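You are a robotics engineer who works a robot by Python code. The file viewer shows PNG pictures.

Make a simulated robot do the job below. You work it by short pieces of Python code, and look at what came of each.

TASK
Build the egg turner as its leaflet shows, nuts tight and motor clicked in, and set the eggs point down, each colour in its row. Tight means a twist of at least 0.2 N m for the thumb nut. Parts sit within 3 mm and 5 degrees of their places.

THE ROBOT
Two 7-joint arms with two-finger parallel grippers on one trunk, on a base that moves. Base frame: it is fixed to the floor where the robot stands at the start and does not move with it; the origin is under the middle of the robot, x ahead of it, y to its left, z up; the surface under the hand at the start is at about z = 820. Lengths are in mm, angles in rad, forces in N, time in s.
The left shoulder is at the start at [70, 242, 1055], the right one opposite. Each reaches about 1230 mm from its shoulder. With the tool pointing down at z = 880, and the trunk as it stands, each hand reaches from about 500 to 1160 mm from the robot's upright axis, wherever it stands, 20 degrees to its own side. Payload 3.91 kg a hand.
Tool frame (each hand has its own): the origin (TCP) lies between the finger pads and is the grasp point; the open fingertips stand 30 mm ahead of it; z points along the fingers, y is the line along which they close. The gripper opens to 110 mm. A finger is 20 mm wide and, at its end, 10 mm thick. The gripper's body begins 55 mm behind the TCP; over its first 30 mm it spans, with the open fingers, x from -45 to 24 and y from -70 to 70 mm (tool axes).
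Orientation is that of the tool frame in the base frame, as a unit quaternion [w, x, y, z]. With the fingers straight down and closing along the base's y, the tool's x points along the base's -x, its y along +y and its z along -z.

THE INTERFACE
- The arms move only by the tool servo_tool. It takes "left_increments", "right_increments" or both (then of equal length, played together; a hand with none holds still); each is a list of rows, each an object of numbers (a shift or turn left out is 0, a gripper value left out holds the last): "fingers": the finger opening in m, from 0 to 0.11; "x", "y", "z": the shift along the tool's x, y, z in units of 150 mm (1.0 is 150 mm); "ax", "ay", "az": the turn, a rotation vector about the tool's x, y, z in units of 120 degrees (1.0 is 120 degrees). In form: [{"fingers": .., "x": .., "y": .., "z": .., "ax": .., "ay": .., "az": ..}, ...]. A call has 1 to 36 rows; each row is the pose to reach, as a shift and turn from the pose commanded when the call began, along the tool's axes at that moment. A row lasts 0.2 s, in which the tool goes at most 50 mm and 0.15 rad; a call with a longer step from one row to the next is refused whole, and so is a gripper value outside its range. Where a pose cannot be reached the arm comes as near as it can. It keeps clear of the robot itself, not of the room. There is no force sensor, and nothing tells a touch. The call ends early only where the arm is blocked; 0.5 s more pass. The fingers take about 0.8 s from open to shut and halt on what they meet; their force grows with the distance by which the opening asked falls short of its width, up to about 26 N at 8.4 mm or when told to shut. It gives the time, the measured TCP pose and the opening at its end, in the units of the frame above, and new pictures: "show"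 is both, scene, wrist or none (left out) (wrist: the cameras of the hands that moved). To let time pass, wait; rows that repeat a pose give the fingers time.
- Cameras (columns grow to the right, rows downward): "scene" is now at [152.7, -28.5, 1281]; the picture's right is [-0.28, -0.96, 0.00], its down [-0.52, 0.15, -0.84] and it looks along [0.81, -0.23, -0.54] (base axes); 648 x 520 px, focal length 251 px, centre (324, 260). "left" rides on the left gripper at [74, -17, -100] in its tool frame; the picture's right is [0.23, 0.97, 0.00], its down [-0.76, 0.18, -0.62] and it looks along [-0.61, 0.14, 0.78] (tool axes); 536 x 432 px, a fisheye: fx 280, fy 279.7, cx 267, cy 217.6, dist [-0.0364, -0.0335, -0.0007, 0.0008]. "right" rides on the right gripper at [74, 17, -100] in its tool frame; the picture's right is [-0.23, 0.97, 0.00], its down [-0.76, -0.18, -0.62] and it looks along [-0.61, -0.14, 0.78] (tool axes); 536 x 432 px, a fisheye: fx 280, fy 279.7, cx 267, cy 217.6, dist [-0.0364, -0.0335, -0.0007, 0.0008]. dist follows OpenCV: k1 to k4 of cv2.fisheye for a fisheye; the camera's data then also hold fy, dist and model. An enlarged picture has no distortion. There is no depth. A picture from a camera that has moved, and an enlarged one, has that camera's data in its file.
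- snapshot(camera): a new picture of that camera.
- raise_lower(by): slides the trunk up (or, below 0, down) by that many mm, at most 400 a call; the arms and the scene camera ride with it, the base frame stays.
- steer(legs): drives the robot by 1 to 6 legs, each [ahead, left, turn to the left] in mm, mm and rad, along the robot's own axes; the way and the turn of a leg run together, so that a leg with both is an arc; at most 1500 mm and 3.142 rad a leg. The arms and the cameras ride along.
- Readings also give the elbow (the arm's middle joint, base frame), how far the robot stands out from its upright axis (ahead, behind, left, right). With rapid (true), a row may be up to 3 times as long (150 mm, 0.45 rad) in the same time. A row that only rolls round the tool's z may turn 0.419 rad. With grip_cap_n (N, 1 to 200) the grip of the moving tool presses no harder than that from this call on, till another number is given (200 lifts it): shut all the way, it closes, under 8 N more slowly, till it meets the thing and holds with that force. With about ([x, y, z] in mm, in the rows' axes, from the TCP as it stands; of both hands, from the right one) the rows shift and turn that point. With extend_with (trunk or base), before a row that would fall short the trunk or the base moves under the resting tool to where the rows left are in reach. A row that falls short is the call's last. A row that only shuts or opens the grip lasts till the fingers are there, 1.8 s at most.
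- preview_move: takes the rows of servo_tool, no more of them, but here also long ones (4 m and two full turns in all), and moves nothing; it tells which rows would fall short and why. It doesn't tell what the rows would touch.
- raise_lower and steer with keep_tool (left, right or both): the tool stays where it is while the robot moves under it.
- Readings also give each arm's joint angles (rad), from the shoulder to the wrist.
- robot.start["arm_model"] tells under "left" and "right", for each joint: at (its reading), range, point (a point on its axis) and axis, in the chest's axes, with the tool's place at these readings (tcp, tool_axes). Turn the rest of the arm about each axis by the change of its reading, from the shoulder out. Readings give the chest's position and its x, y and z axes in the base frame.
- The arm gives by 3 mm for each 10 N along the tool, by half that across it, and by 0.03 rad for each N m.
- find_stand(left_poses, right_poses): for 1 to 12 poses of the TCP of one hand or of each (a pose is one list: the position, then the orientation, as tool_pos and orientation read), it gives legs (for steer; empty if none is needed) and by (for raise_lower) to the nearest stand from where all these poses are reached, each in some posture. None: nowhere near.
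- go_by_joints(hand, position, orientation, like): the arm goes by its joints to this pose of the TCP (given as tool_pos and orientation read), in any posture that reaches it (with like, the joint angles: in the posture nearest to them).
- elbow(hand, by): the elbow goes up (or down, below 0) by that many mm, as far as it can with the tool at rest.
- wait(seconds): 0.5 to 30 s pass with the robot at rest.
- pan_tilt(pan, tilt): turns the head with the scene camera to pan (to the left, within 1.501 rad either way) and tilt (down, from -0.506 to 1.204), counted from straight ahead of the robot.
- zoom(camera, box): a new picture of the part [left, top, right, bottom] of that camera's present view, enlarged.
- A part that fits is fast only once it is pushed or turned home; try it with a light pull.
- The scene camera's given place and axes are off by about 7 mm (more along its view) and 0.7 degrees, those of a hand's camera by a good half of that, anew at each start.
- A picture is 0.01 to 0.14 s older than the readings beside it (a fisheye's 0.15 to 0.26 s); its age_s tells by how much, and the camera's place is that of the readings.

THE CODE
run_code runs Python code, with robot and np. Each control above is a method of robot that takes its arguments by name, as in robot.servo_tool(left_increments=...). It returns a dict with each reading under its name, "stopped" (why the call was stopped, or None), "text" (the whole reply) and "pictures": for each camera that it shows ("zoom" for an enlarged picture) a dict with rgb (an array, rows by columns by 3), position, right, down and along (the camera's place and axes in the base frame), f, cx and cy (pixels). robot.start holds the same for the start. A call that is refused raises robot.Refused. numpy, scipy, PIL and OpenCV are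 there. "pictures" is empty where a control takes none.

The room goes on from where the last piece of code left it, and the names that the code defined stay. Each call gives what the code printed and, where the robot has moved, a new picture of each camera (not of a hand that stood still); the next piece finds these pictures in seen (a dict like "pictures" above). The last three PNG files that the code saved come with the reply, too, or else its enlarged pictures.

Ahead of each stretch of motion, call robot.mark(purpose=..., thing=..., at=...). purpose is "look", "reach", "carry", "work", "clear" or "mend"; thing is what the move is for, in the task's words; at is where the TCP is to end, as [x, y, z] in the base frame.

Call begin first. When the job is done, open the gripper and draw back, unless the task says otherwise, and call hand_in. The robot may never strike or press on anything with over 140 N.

Request:
begin()

```text
The code runs in /workdir/runs/start0.
time: 0.0
left_tool_pos: [620.5, 163.5, 1131.4]
left_orientation: [0.0, 0.0, 1.0, 0.001]
left_gripper_width: 110.0
left_joint angles: [1.648, 0.764, -1.093, 2.037, -1.267, 2.011, -1.787]
left_elbow: [480.9, 593.1, 1105.5]
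right_tool_pos: [612.0, -429.4, 1076.9]
right_orientation: [0.001, 0.0, 1.0, 0.001]
right_gripper_width: 109.9
right_joint angles: [-0.243, 2.162, 0.367, 2.049, 2.112, -1.372, 0.607]
right_elbow: [179.9, -683.5, 1350.3]
trunk travel left (down, up): [-500.0, 440.0]
robot x, y, heading: [-1.5, -0.8, 0.004]
stands out: [675.0, 270.0, 684.0, 786.0]
chest position: [8.7, -1.4, 1053.2]
chest axes: [[1.0, 0.0, -0.0078], [0.0, 1.0, 0.0013], [0.0078, -0.0013, 1.0]]
head pan, tilt: [-0.281, 0.559]
at 0 s; pictures: scene, right, left
```

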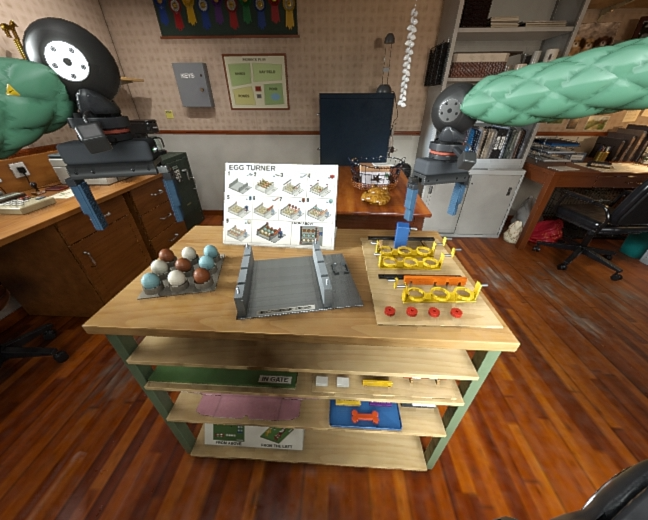

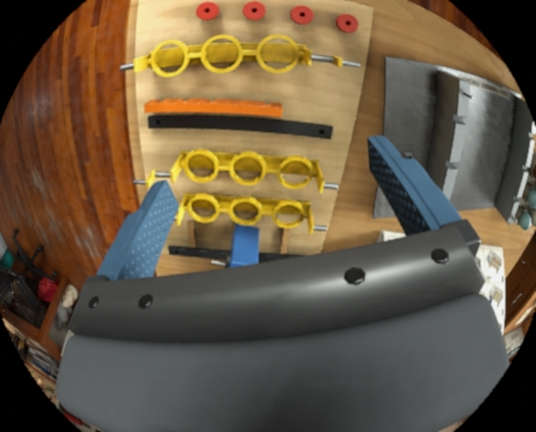

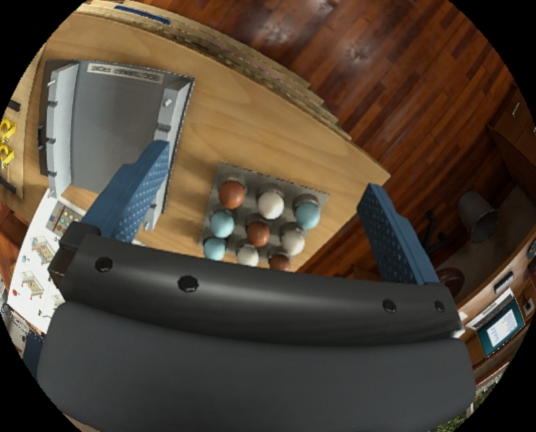

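```python
from PIL import Image
import os
print(robot.start.keys())
print(robot.start['arm_model'])
r=robot.zoom(camera='scene',box=[218,158,344,254])
p=r['pictures']['zoom']; print(p['rgb'].shape, {k:v for k,v in p.items() if k!='rgb'})
print(r['text'])
```

```text
dict_keys(['stopped', 'text', 'time', 'left_tool_pos', 'left_orientation', 'left_gripper_width', 'left_joint angles', 'left_elbow', 'right_tool_pos', 'right_orientation', 'right_gripper_width', 'right_joint angles', 'right_elbow', 'trunk travel left (down, up)', 'robot x, y, heading', 'stands out', 'chest position', 'chest axes', 'head pan, tilt', 'pictures', 'arm_model'])
{'left': {'at': [1.64707, 0.76393, -1.0924, 2.03697, -1.26728, 2.01044, -1.78704], 'range': [[-1.15192, 2.96706], [-0.40143, 2.56563], [-2.56563, 2.56563], [0.03491, 2.51327], [-2.86234, 2.86234], [-2.00713, 2.00713], [-3.00197, 3.00197]], 'point': [[61.8, 157.3, 1.0], [61.8, 243.9, 0.9], [178.5, 356.2, 10.6], [472.2, 594.3, 52.1], [535.8, 465.5, 131.3], [599.8, 165.7, 277.2], [600.6, 165.6, 222.2]], 'axis': [[0.0, -1.0, 0.0013], [-0.0839, 0.0013, 0.9965], [-0.7196, -0.6918, -0.0597], [0.3918, -0.3336, -0.8574], [-0.1886, 0.883, -0.4297], [0.9765, 0.2153, 0.0138], [-0.0145, 0.0015, 0.9999]], 'slides': [False, False, False, False, False, False, False], 'tcp': [602.6, 165.4, 87.2], 'tool_axes': [[-0.9999, -0.0008, -0.0145], [-0.0008, 1.0, -0.0015], [0.0145, -0.0015, -0.9999]]}, 'right': {'at': [-0.2433, 2.16211, 0.36634, 2.04937, 2.11255, -1.37131, 0.60772], 'range': [[-1.15192, 2.96706], [-0.40143, 2.56563], [-2.56563, 2.56563], [0.03491, 2.51327], [-2.86234, 2.86234], [-2.00713, 2.00713], [-3.00197, 3.00197]], 'point': [[61.8, -154.5, 1.4], [61.8, -241.1, 1.5], [82.9, -375.7, 89.7], [168.4, -682.3, 297.9], [318.4, -616.8, 287.2], [592.5, -427.0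, 223.7], [593.3, -427.1, 168.7]], 'axis': [[0.0, -1.0, 0.0013], [-0.9724, 0.0003, 0.2333], [0.13, -0.8295, 0.5431], [-0.1675, 0.5215, 0.8366], [0.8076, 0.5593, -0.1869], [0.5709, -0.821, 0.0097], [0.015, -0.0014, -0.9999]], 'slides': [False, False, False, False, False, False, False], 'tcp': [595.4, -427.2, 33.7], 'tool_axes': [[-0.9999, 0.0002, -0.015], [0.0002, 1.0, -0.0014], [0.015, -0.0014, -0.9999]]}}
(520, 648, 3) {'position': array([ 152.7,  -28.5, 1281. ]), 'right': array([-2.776e-01, -9.607e-01,  9.000e-04]), 'down': array([-0.5159,  0.1483, -0.8437]), 'along': array([ 0.8104, -0.2346, -0.5368]), 'f': 1289.9, 'cx': 545.1, 'cy': 537.7, 'age_s': 0.025}
5.14 times; it has an f, cx and cy of its own
at 0 s; pictures: 002_zoom.png
```

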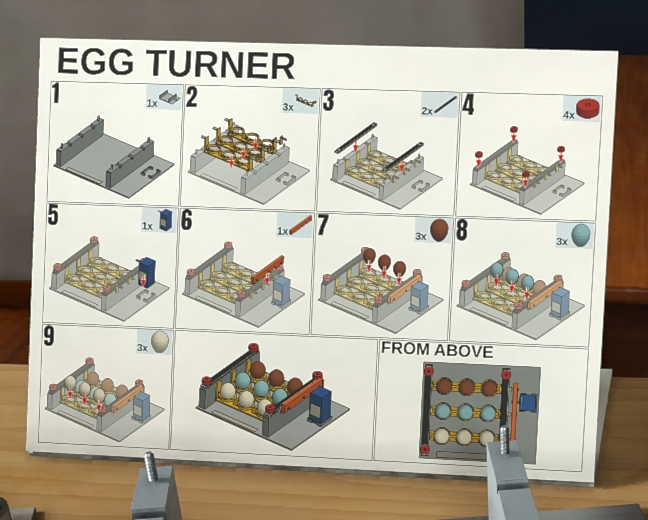

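```python
def Z(cam,box,name=None,scale=1):
    r=robot.zoom(camera=cam,box=box); p=r['pictures']['zoom']
    if name:
        im=Image.fromarray(p['rgb'])
        if scale!=1: im=im.resize((int(im.width*scale),int(im.height*scale)),Image.LANCZOS)
        im.save(name)
    return p
a=Z('scene',[222,170,282,218],'a.png',2)
b=Z('scene',[278,172,338,220],'b.png',2)
c=Z('scene',[250,208,340,256],'c.png',2)
print(a['f'],a['rgb'].shape)
```

```text
2708.7 (520, 648, 3)
at 0 s; pictures: a.png, b.png, c.png
```

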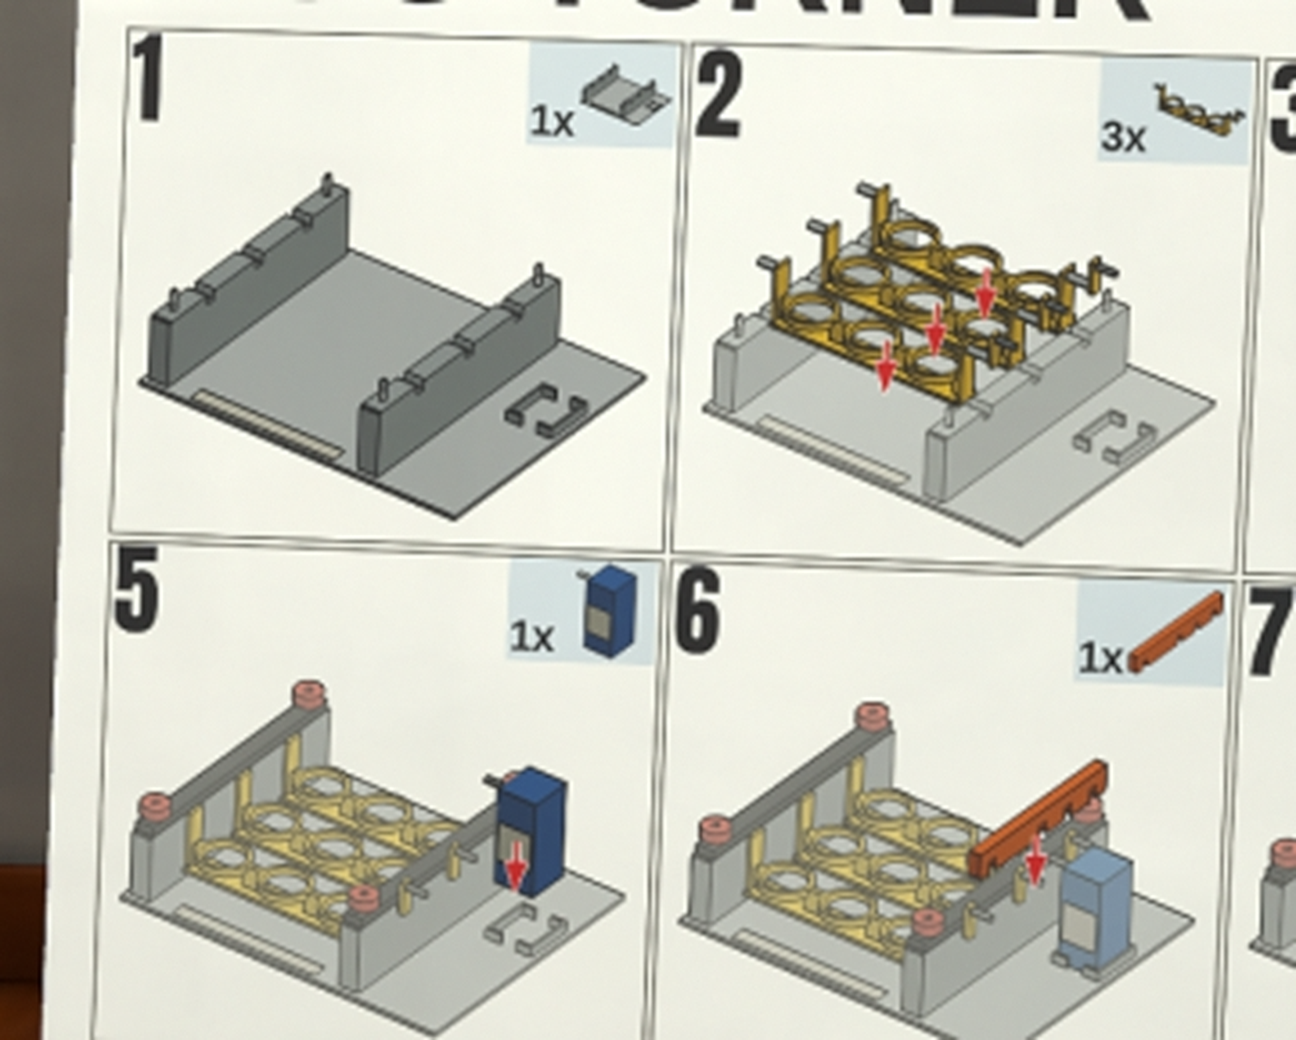

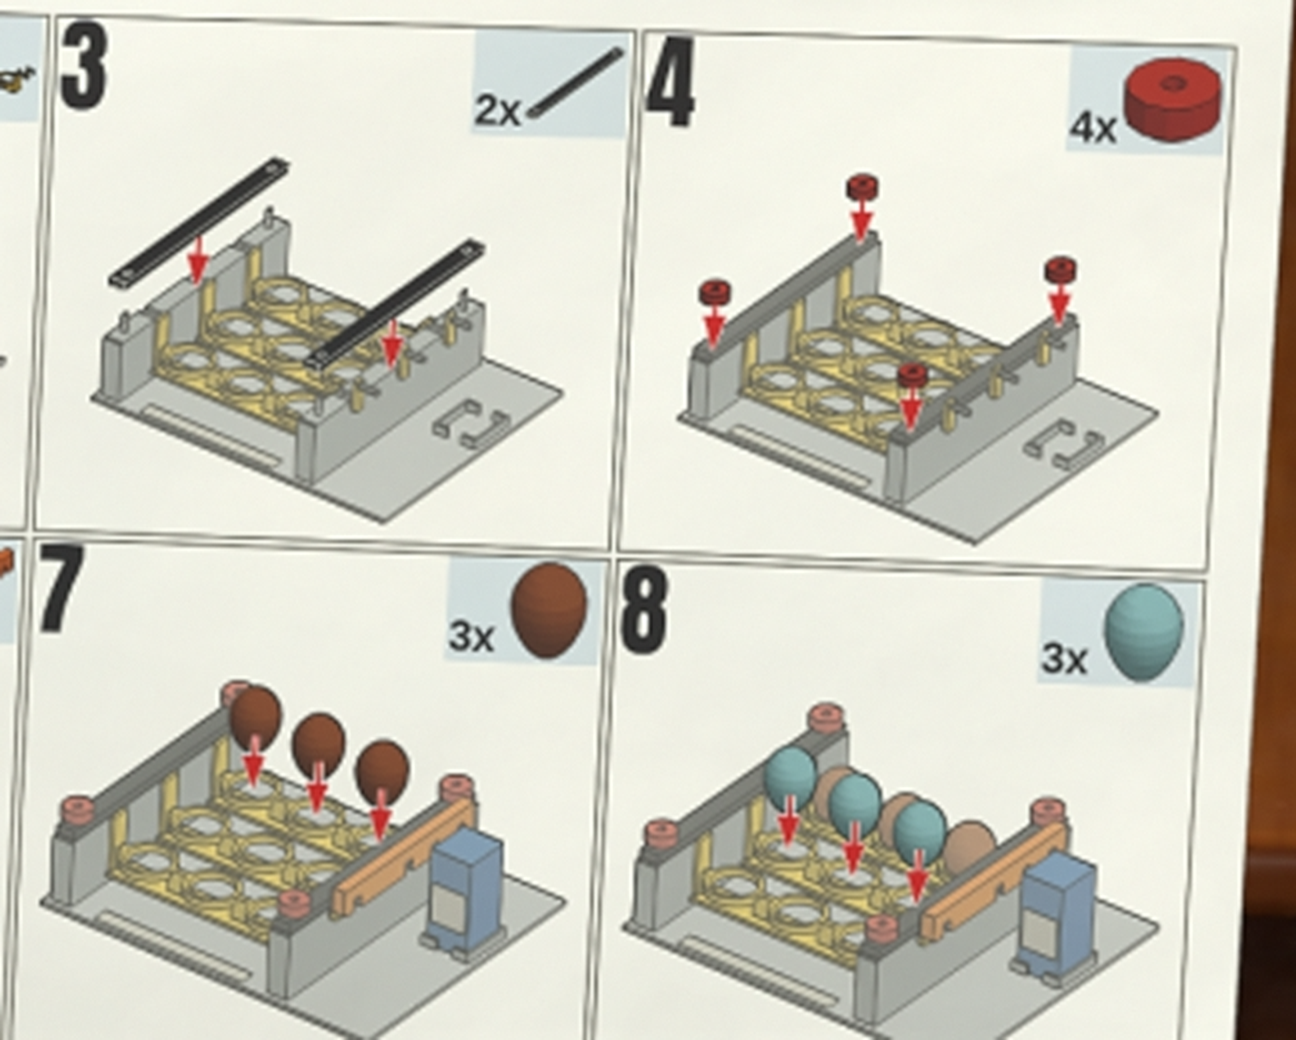

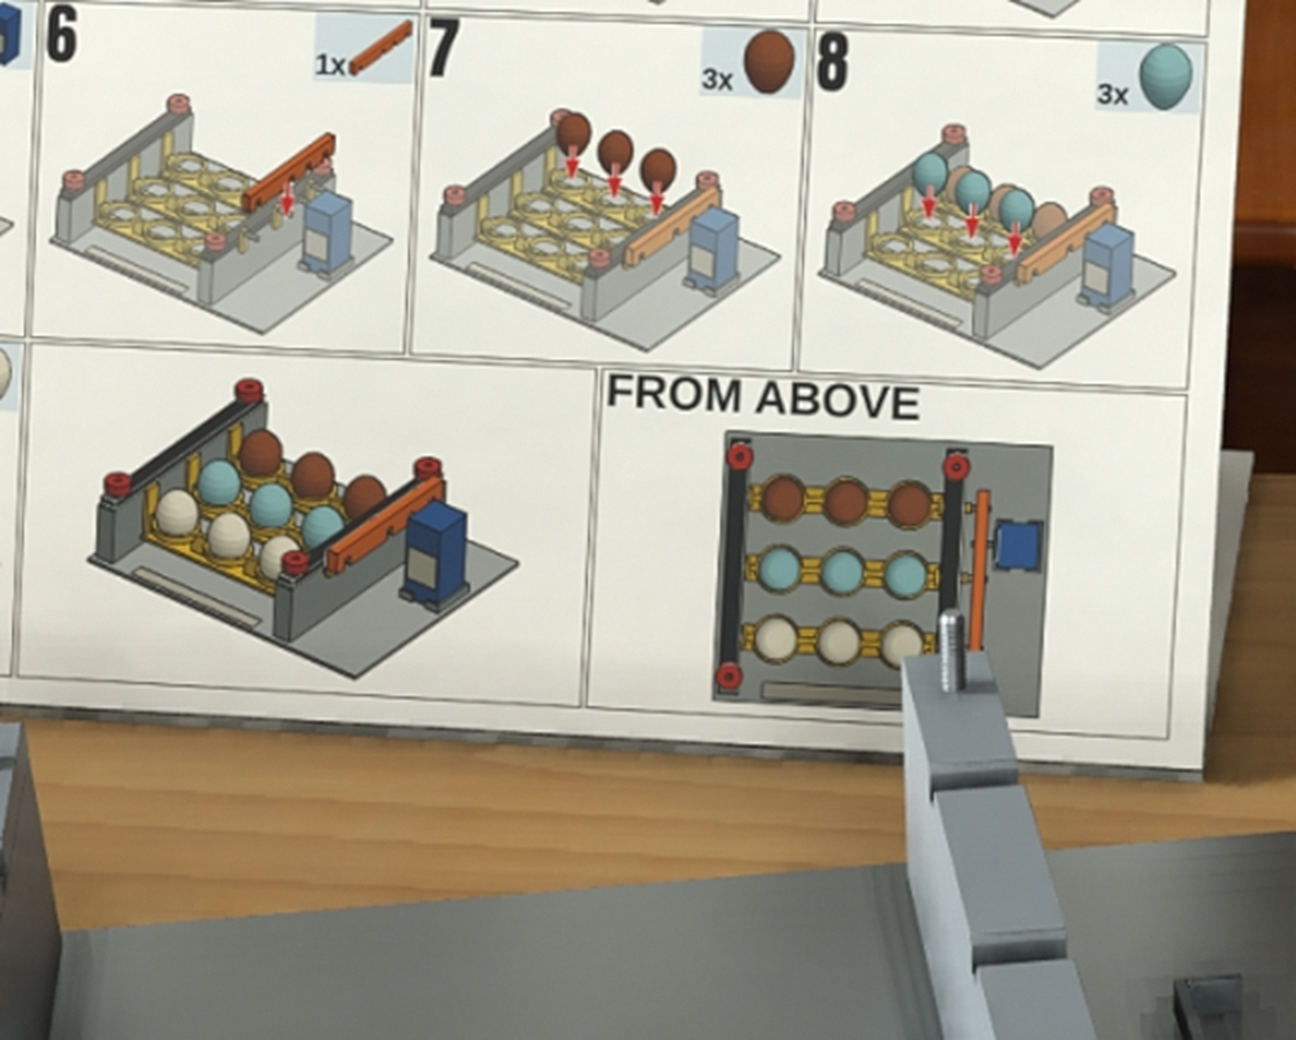

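```python
a=Z('scene',[226,225,370,341],'a.png',2)
b=Z('scene',[355,215,510,339],'b.png',2)
c=Z('scene',[130,228,238,315],'c.png',2)
S0={'base':a,'board':b,'eggs':c}
```

```text
at 0 s; pictures: a.png, b.png, c.png
```

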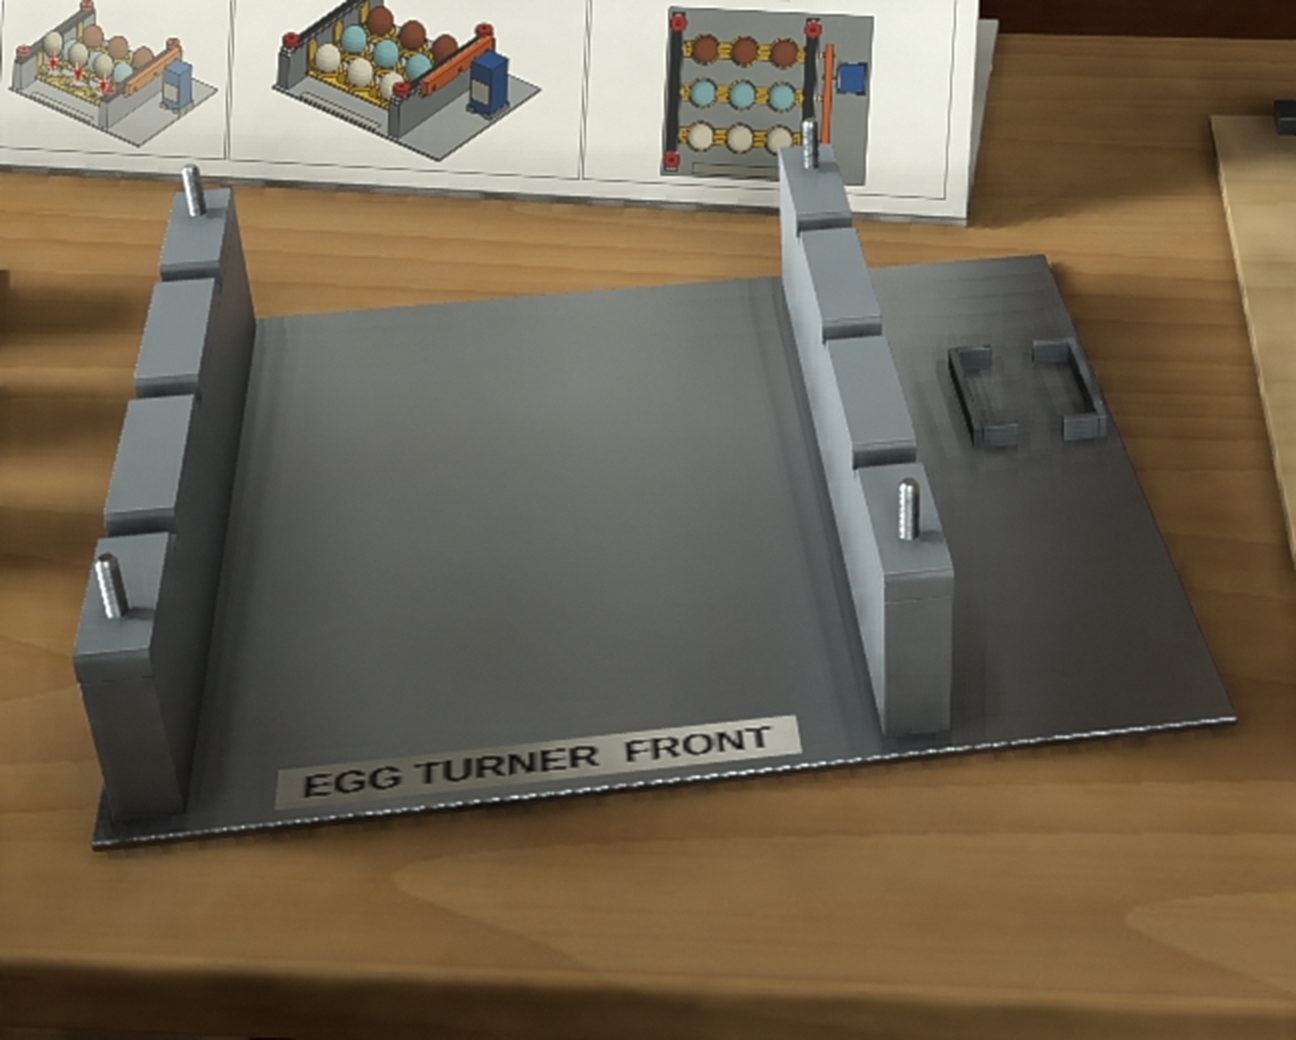

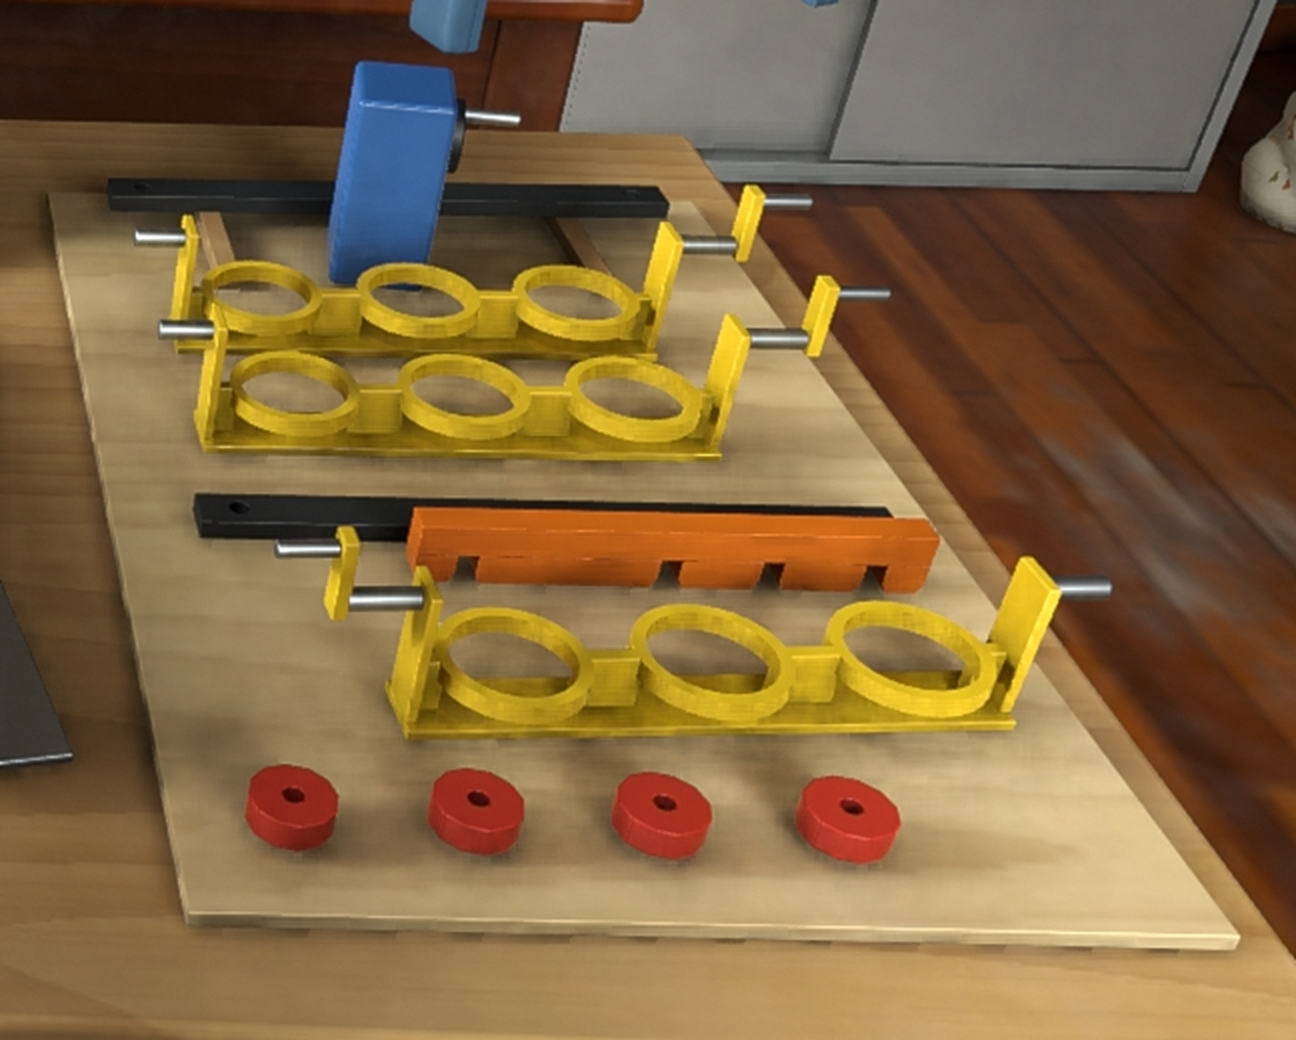

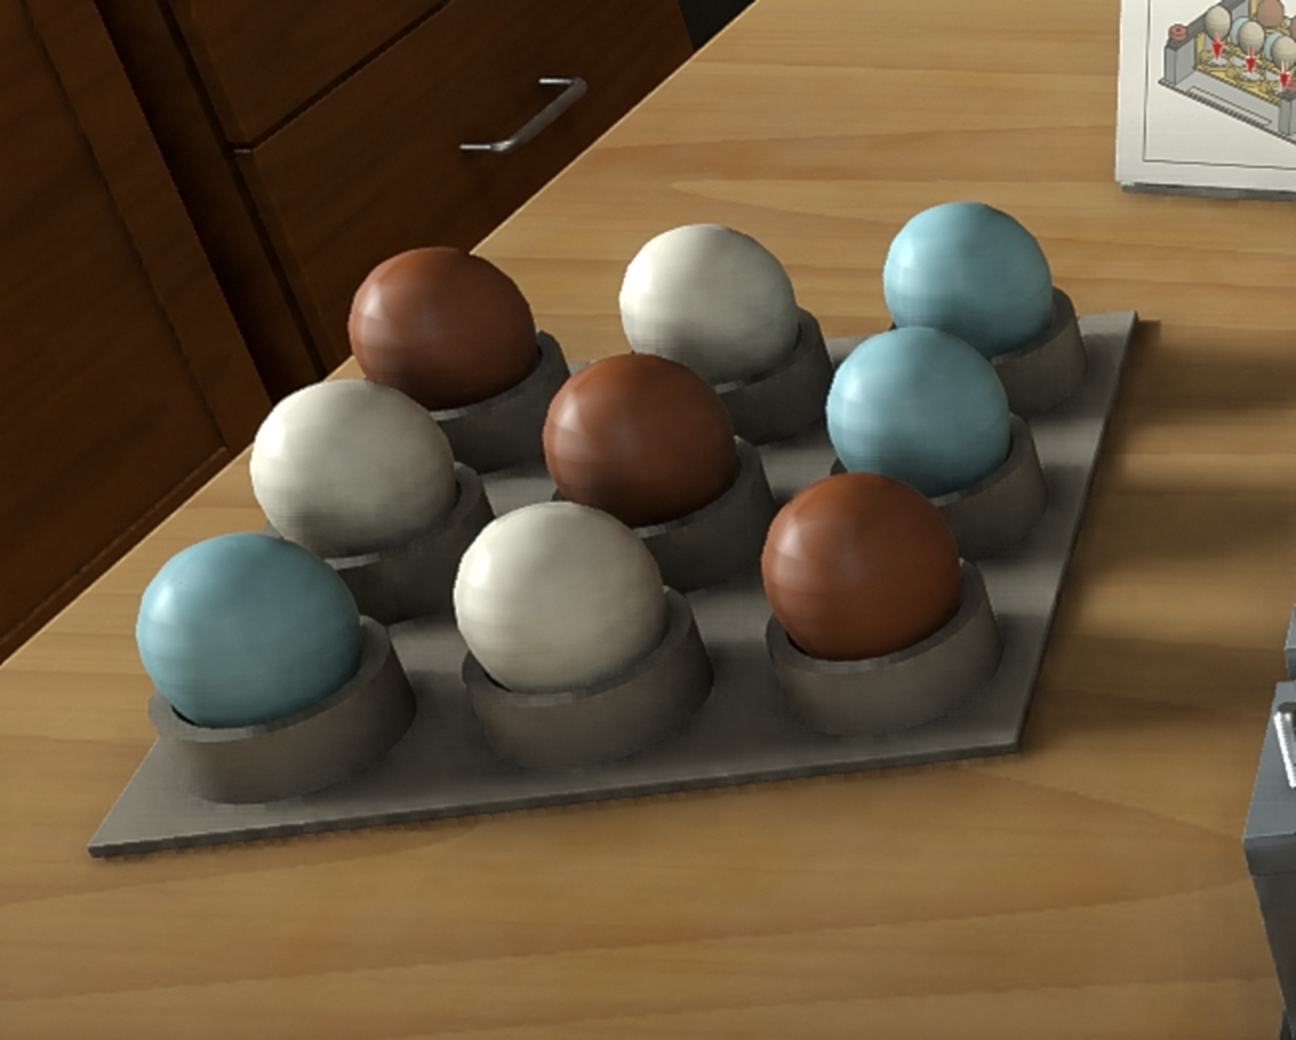

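```python
a=Z('right',[110,0,380,150],'a.png',2)
b=Z('right',[120,120,360,290],'b.png',2)
c=Z('right',[365,40,535,240],'c.png',2)
R0={'front':a,'back':b,'base':c}
for p in (a,b,c): print(p['rgb'].shape,{k:v for k,v in p.items() if k!='rgb'})
print({k:v for k,v in robot.start['pictures']['right'].items() if k!='rgb'})
```

```text
(536, 536, 3) {'position': array([ 537.8, -414.2, 1177.9]), 'right': array([0.2282, 0.9736, 0.0022]), 'down': array([ 0.7614, -0.1798,  0.6229]), 'along': array([ 0.6068, -0.1404, -0.7823]), 'f': 332.3, 'cx': 331.3, 'cy': 539.0, 'age_s': 0.206}
(536, 536, 3) {'position': array([ 537.8, -414.2, 1177.9]), 'right': array([0.2282, 0.9736, 0.0022]), 'down': array([ 0.7614, -0.1798,  0.6229]), 'along': array([ 0.6068, -0.1404, -0.7823]), 'f': 541.2, 'cx': 338.2, 'cy': 299.2, 'age_s': 0.206}
(536, 536, 3) {'position': array([ 537.8, -414.2, 1177.9]), 'right': array([0.2282, 0.9736, 0.0022]), 'down': array([ 0.7614, -0.1798,  0.6229]), 'along': array([ 0.6068, -0.1404, -0.7823]), 'f': 234.3, 'cx': 33.4, 'cy': 502.3, 'age_s': 0.206}
{'position': array([ 537.8, -414.2, 1177.9]), 'right': array([0.2282, 0.9736, 0.0022]), 'down': array([ 0.7614, -0.1798,  0.6229]), 'along': array([ 0.6068, -0.1404, -0.7823]), 'f': 280.0, 'cx': 267.0, 'cy': 217.6, 'fy': 279.7, 'dist': array([-0.0364, -0.0335, -0.0007,  0.0008]), 'model': 'fisheye', 'age_s': 0.206}
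at 0 s; pictures: a.png, b.png, c.png
```

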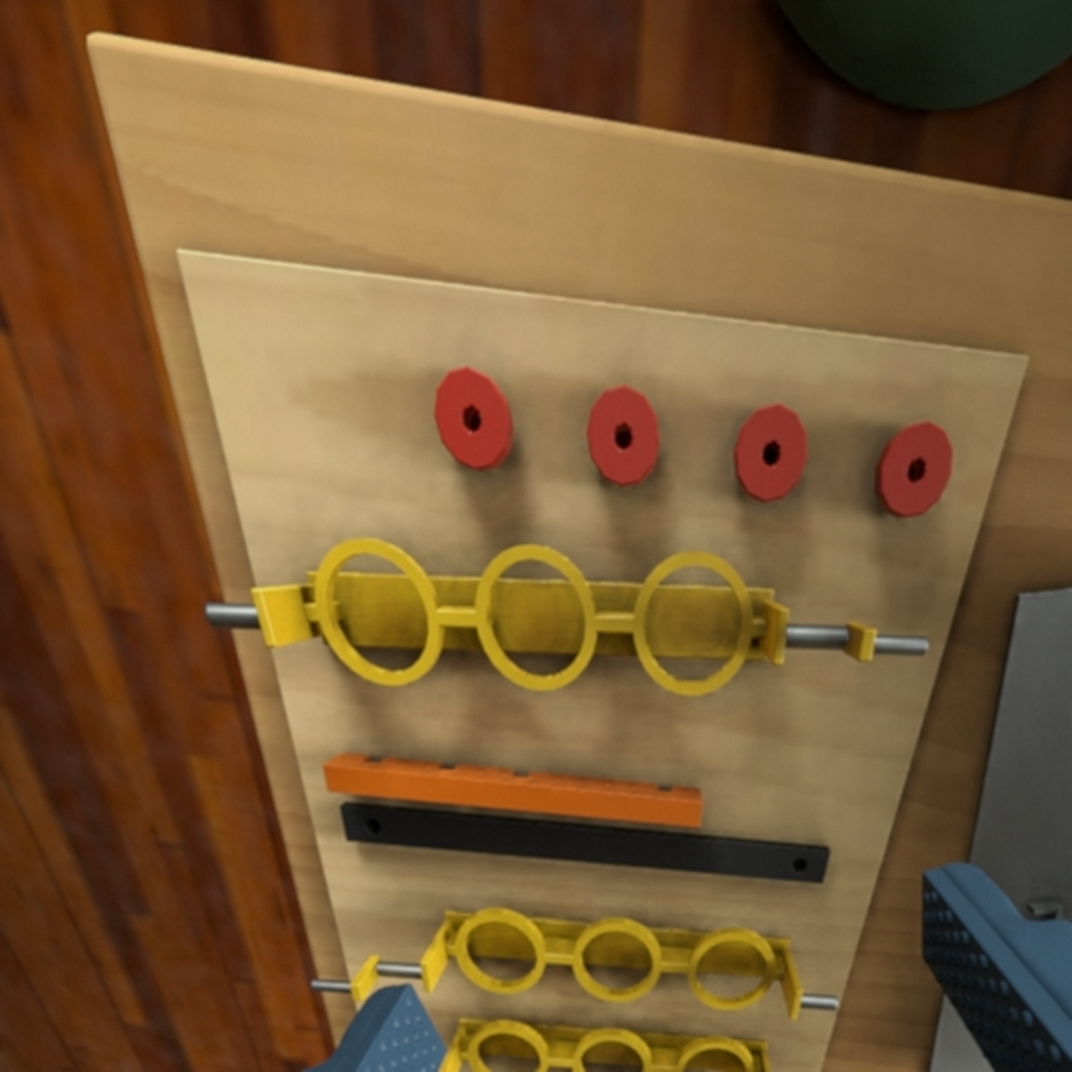

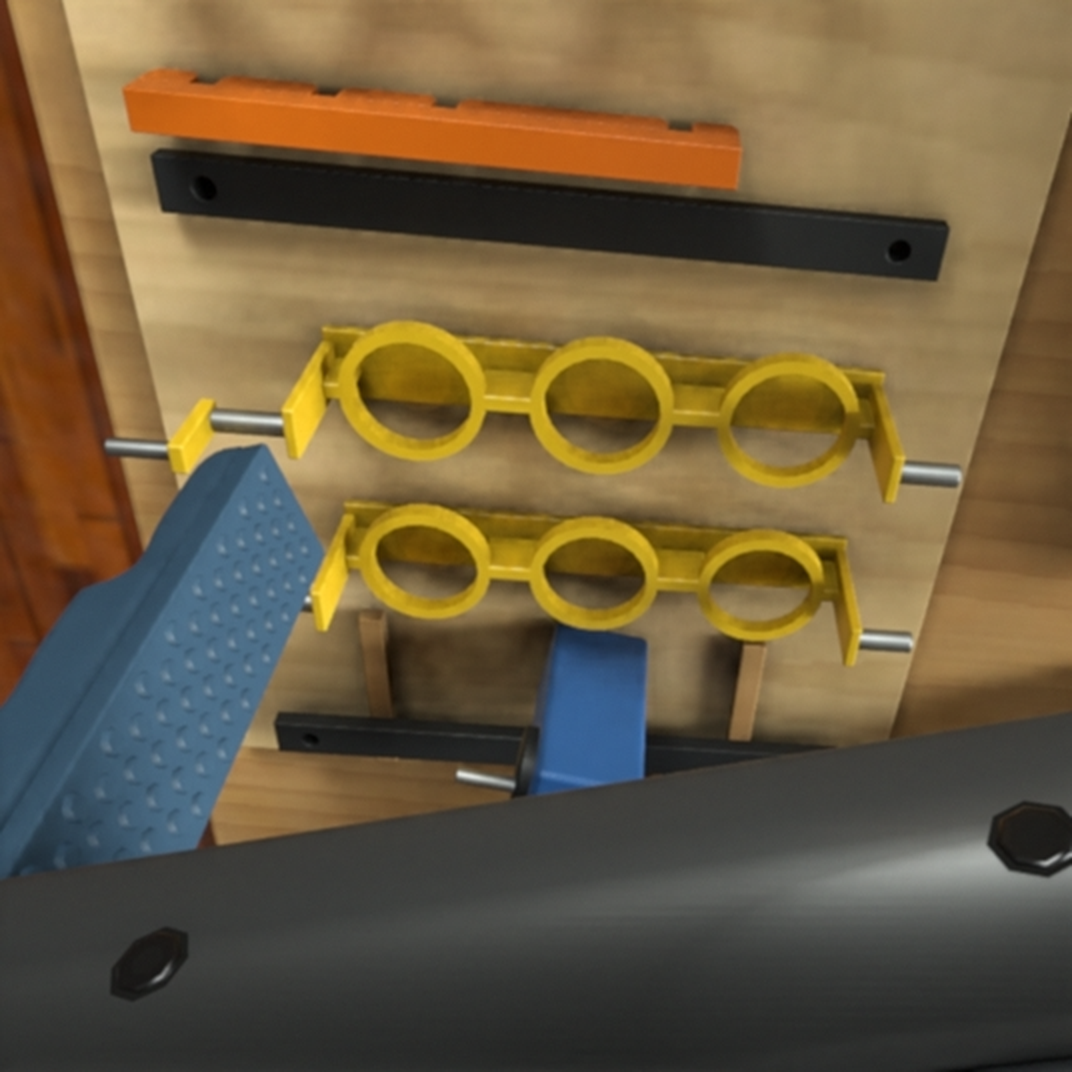

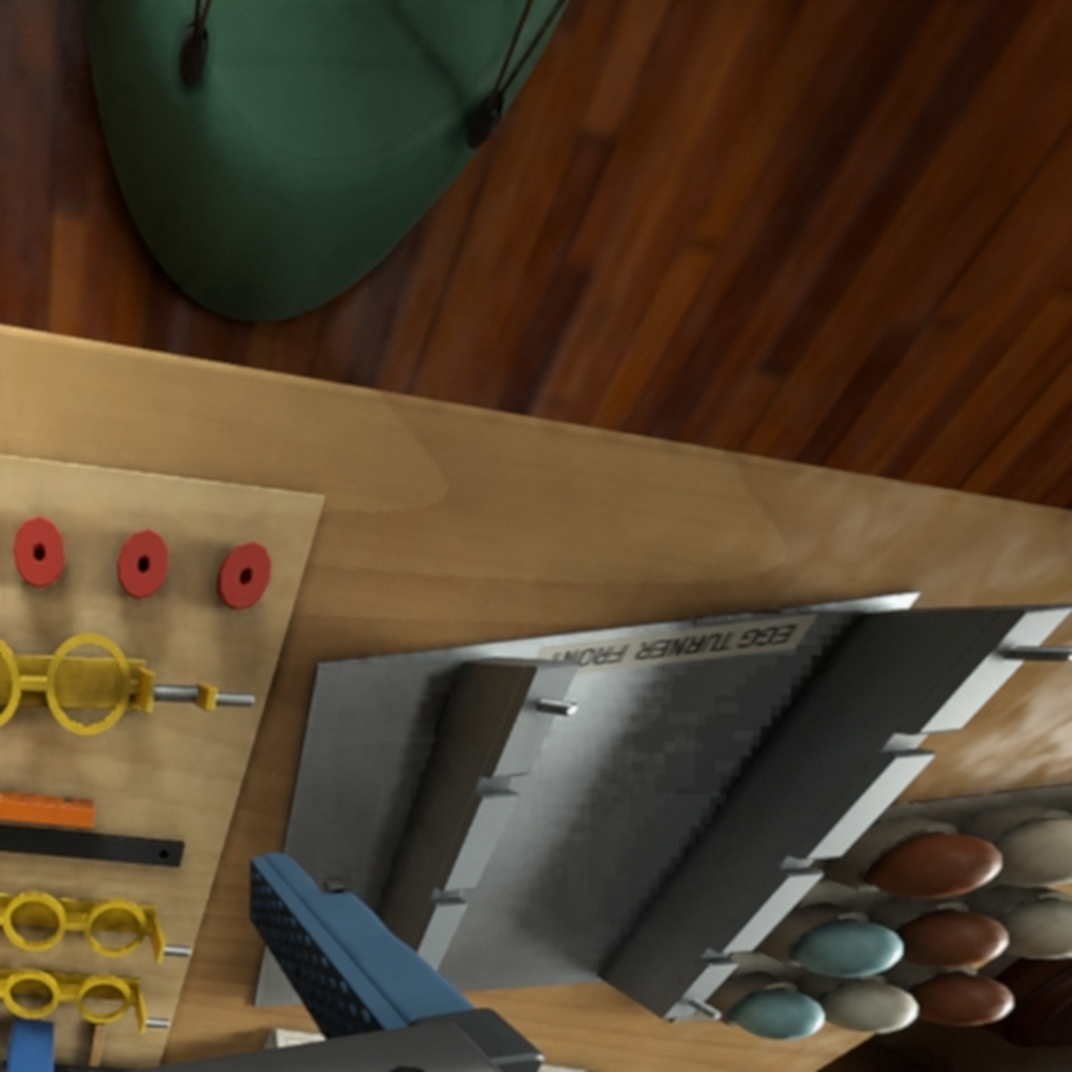

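```python
a=Z('left',[30,40,215,250],'a.png',2)
b=Z('left',[185,145,345,290],'b.png',2)
c=Z('right',[420,70,530,200],'c.png',2)
L0={'base':a,'eggs':b}; R0['base2']=c
for p in (a,b,c): print(p['rgb'].shape,{k:v for k,v in p.items() if k!='rgb'})
```

```text
(536, 536, 3) {'position': array([ 546.4,  146.4, 1231. ]), 'right': array([-0.2278,  0.9738,  0.0024]), 'down': array([0.7629, 0.177 , 0.6218]), 'along': array([ 0.6051,  0.1434, -0.7831]), 'f': 231.5, 'cx': 496.2, 'cy': 496.2, 'age_s': 0.259}
(536, 536, 3) {'position': array([ 546.4,  146.4, 1231. ]), 'right': array([-0.2278,  0.9738,  0.0024]), 'down': array([0.7629, 0.177 , 0.6218]), 'along': array([ 0.6051,  0.1434, -0.7831]), 'f': 884.6, 'cx': 275.0, 'cy': 268.3, 'age_s': 0.259}
(536, 536, 3) {'position': array([ 537.8, -414.2, 1177.9]), 'right': array([0.2282, 0.9736, 0.0022]), 'down': array([ 0.7614, -0.1798,  0.6229]), 'along': array([ 0.6068, -0.1404, -0.7823]), 'f': 258.5, 'cx': -18.6, 'cy': 554.3, 'age_s': 0.206}
at 0 s; pictures: a.png, b.png, c.png
```

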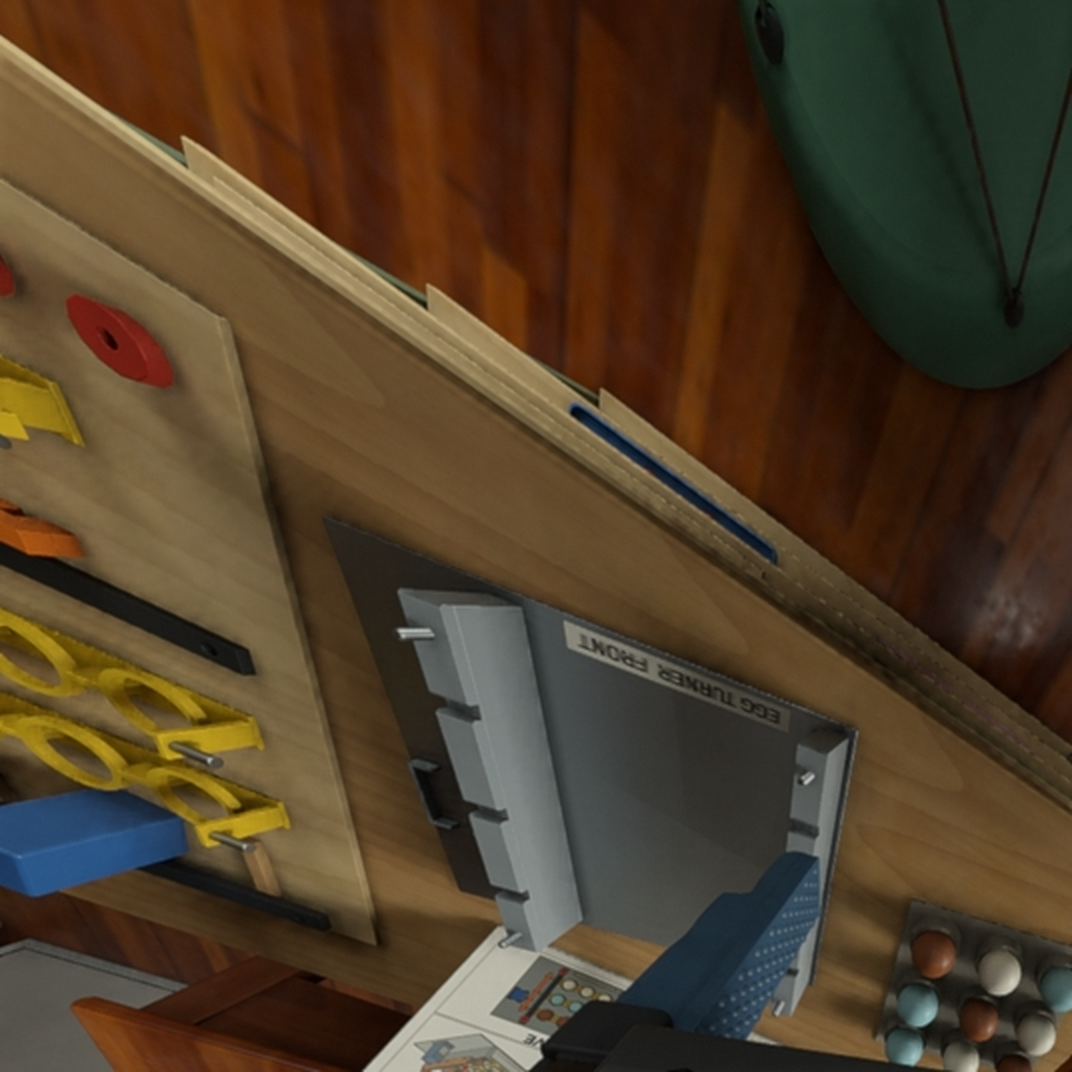

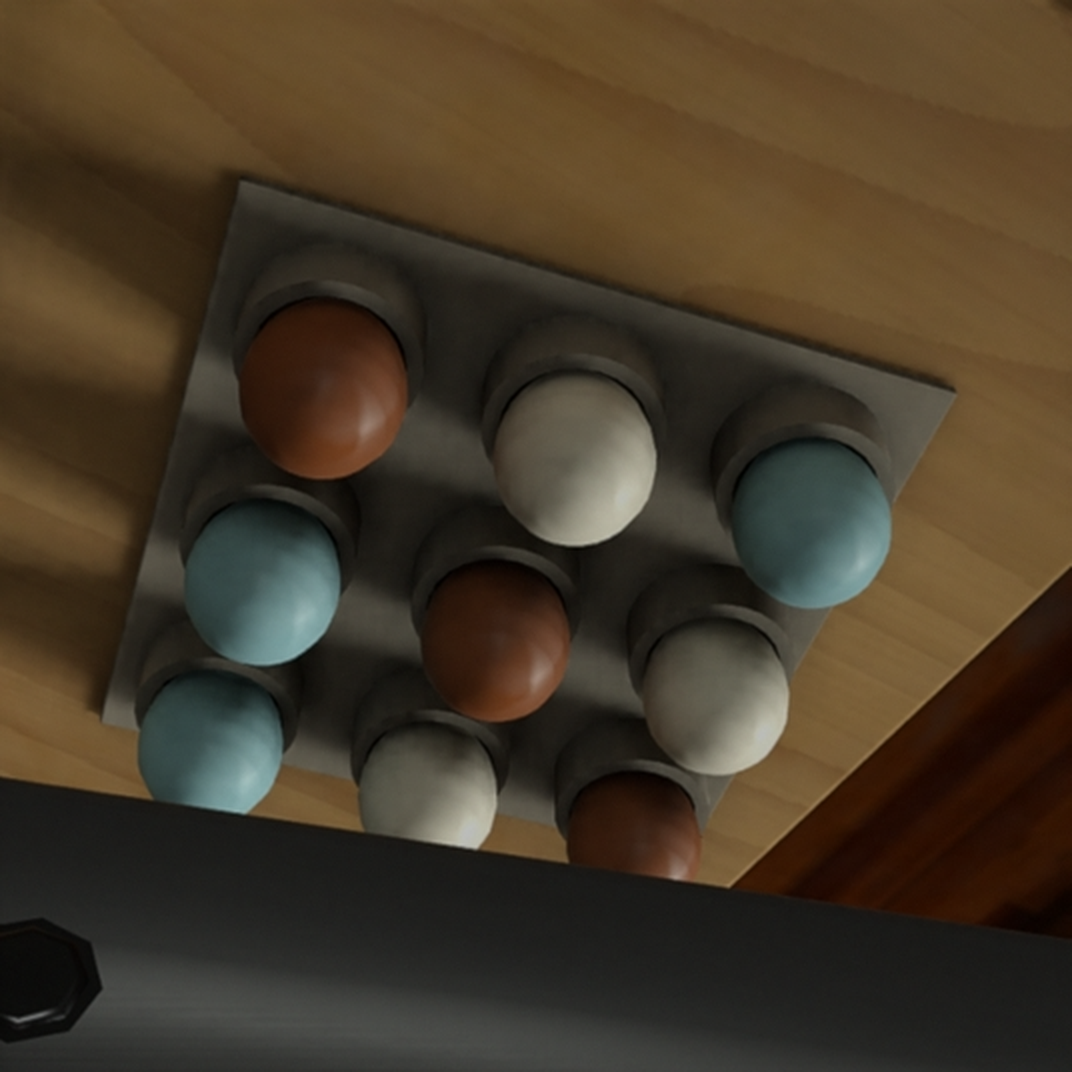

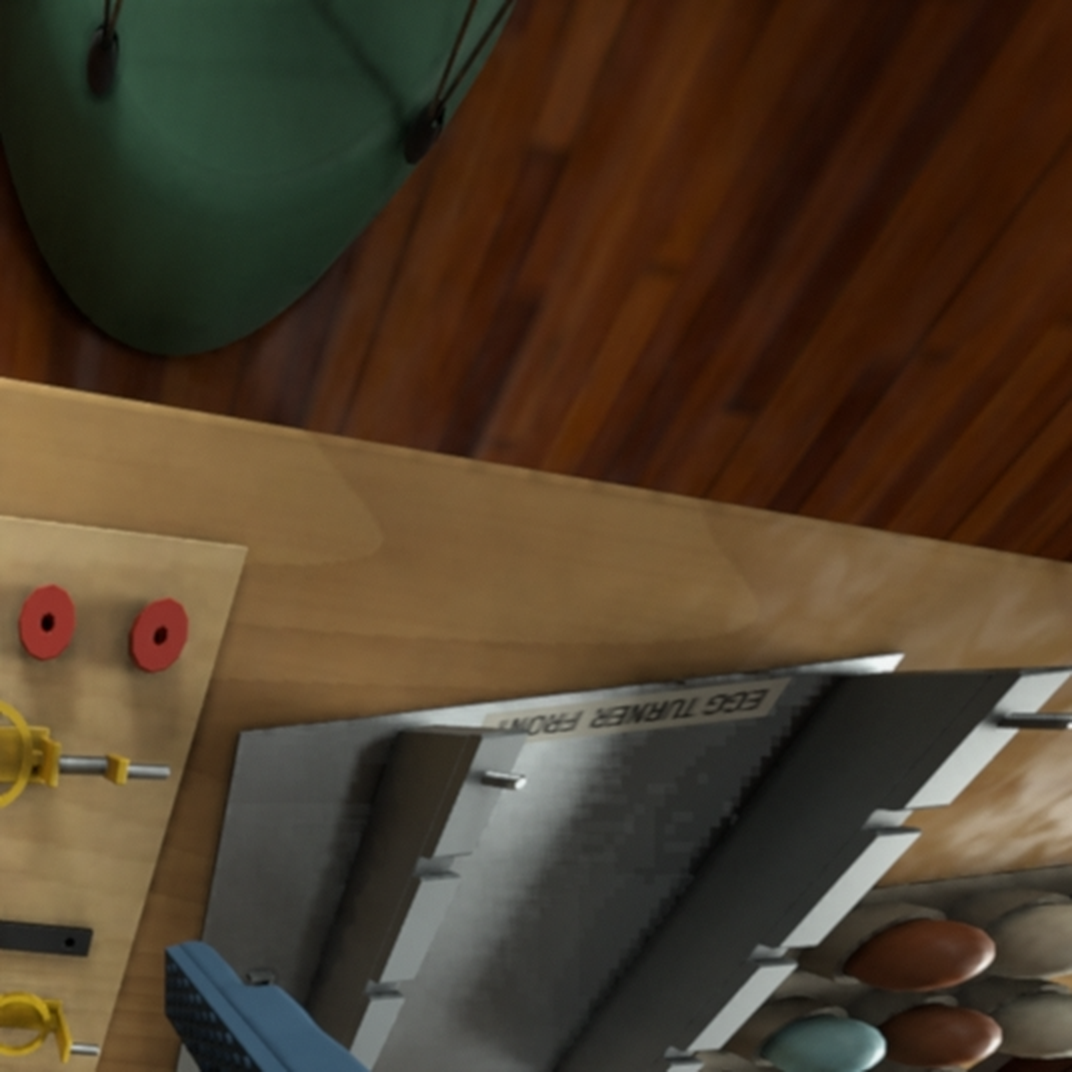

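```python
np.set_printoptions(precision=1,suppress=True,linewidth=160)
from scipy.spatial.transform import Rotation as Rot
from scipy.optimize import least_squares
def ray(p,u,v,s=2):
    d=p['along']+p['right']*(u/s-p['cx'])/p['f']+p['down']*(v/s-p['cy'])/p['f']
    return np.array(p['position'],float),d/np.linalg.norm(d)
def tri(rays):
    A=np.zeros((3,3));b=np.zeros(3)
    for o,d in rays:
        M=np.eye(3)-np.outer(d,d);A+=M;b+=M@o
    x=np.linalg.solve(A,b)
    return x,[round(float(np.linalg.norm(np.cross(x-o,d))),1) for o,d in rays]
def onz(r,z):
    o,d=r; return o+d*(z-o[2])/d[2]
sb,sd,se=S0['base'],S0['board'],S0['eggs']
rf,rb,rs=R0['front'],R0['back'],R0['base']
lb,le=L0['base'],L0['eggs']
obs={
'plateFR':[(sb,1237,717),(rs,318,662),(lb,326,517)],
'plateFL':[(sb,93,845),(rs,917,593),(lb,856,729)],
'plateBR':[(sb,1046,255),(rs,255,1005),(lb,459,889)],
'studFR_top':[(sb,909,483),(rs,573,708),(lb,400,633)],
'studFR_bot':[(sb,909,535),(rs,541,705),(lb,430,634)],
'studFL_top':[(sb,105,558),(lb,804,781)],
'studBL_top':[(sb,190,169),(rs,718,1016),(lb,777,1011)],
'studBR_top':[(sb,809,122),(lb,503,945)],
'wallR_FLtop':[(sb,884,574),(rs,577,667),(lb,440,604)],
'wallR_FRtop':[(sb,953,569),(rs,535,668),(lb,398,589)],
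'boardFL':[(sd,187,913),(rf,1027,356),(lb,220,317)],
'boardFR':[(sd,1239,935),(rf,178,250)],
'boardBL':[(sd,48,194),(lb,373,942)],
'nut1':[(sd,293,794),(rf,917,469),(lb,109,339)],
'nut2':[(sd,478,798),(rf,771,453)],
'nut3':[(sd,665,802),(rf,623,436)],
'nut4':[(sd,852,807),(rf,471,419)],
'c1_pinend':[(sd,277,549),(rf,927,647)],
'c1_axend':[(sd,1110,586),(rf,208,615)],
'c2_axend':[(sd,161,330),(rb,960,476),(lb,218,762)],
'c2_pinend':[(sd,889,293),(rb,107,447)],
'c3_axend':[(sd,136,237),(rb,910,642),(lb,250,847)],
'barA_holeL':[(sd,238,508),(rb,899,251),(lb,209,650)],
'barB_holeR':[(sd,631,192),(rb,310,739)],
'motor_pin':[(sd,519,119),(rb,458,775)],
'link_TL_front':[(sd,421,517),(rb,741,145)],
'link_TR_front':[(sd,940,530),(rb,124,88)],
'trayFR':[(se,1019,741),(le,240,181),(lb,912,901)],
'trayFL':[(se,89,848),(le,956,392)],
'trayBR':[(se,1137,312),(le,103,722)],
}
for k,v in obs.items():
    x,e=tri([ray(*o) for o in v]); print(k,x,e)
```

```text
plateFR [ 590.  -265.3  827.1] [5.4, 4.4, 2.7]
plateFL [631.7  57.4 828.7] [3.2, 1.4, 2.7]
plateBR [ 853.2 -299.8  827.8] [4.0, 2.3, 2.4]
studFR_top [ 625.8 -174.1  906.1] [4.1, 2.6, 2.4]
studFR_bot [ 626.5 -174.8  887.6] [4.0, 2.8, 2.0]
studFL_top [654.3  41.6 907.4] [3.8, 3.8]
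studBL_top [869.7  13.2 906.1] [3.0, 2.2, 4.8]
studBR_top [ 840.3 -199.9  908.6] [2.3, 2.3]
wallR_FLtop [ 611.3 -163.2  887.5] [4.4, 2.4, 3.3]
wallR_FRtop [ 608.3 -182.7  887. ] [4.7, 3.4, 2.3]
boardFL [ 517.8 -269.5  829.4] [5.7, 4.6, 3.1]
boardFR [ 429.2 -548.   836.8] [3.6, 3.6]
boardBL [ 927.8 -397.4  839.1] [1.8, 1.8]
nut1 [ 539.5 -312.7  844.7] [5.4, 4.4, 2.8]
nut2 [ 523.8 -365.4  847.2] [4.9, 4.9]
nut3 [ 507.1 -416.7  848.2] [4.7, 4.7]
nut4 [ 490.6 -467.8  848.7] [4.6, 4.6]
c1_pinend [ 588.8 -325.7  898.7] [4.0, 4.0]
c1_axend [ 520.9 -574.2  885.3] [3.9, 3.9]
c2_axend [ 744.7 -364.2  877. ] [4.2, 2.7, 2.3]
c2_pinend [ 659.1 -606.4  905.6] [4.4, 4.4]
c3_axend [ 812.7 -386.8  877.1] [4.5, 2.9, 2.4]
barA_holeL [ 682.3 -370.3  838.1] [5.0, 4.0, 1.6]
barB_holeR [ 833.7 -640.1  852.1] [5.2, 5.2]
motor_pin [ 817.1 -559.   905. ] [4.6, 4.6]
link_TL_front [ 634.1 -412.2  860.4] [6.0, 6.0]
link_TR_front [ 578.3 -570.7  865.6] [4.2, 4.2]
trayFR [766.4 117.1 828.2] [4.2, 2.2, 2.3]
trayFL [782.  312.7 831.8] [2.5, 2.5]
trayBR [965.   97.  828.3] [2.7, 2.7]
at 0 s; pictures: none, as the robot has not moved
```

```python
a=Z('scene',[392,160,482,232],'a.png',2)
b=Z('scene',[368,214,448,278],'b.png',2)
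c=Z('scene',[56,150,196,262],'c.png',2)
S0['rfing']=a;S0['motor']=b;S0['lfing']=c
print(robot.start['right_tool_pos'],robot.start['right_orientation'],robot.start['right_gripper_width'])
r=robot.snapshot(camera='right');print(r.keys(), r['text'],r['pictures']['right']['position'])
```

```text
[612.0, -429.4, 1076.9] [0.001, 0.0, 1.0, 0.001] 109.9
dict_keys(['stopped', 'text', 'taken', 'pictures']) taken [ 537.8 -414.2 1177.9]
at 0 s; pictures: a.png, b.png, c.png
```

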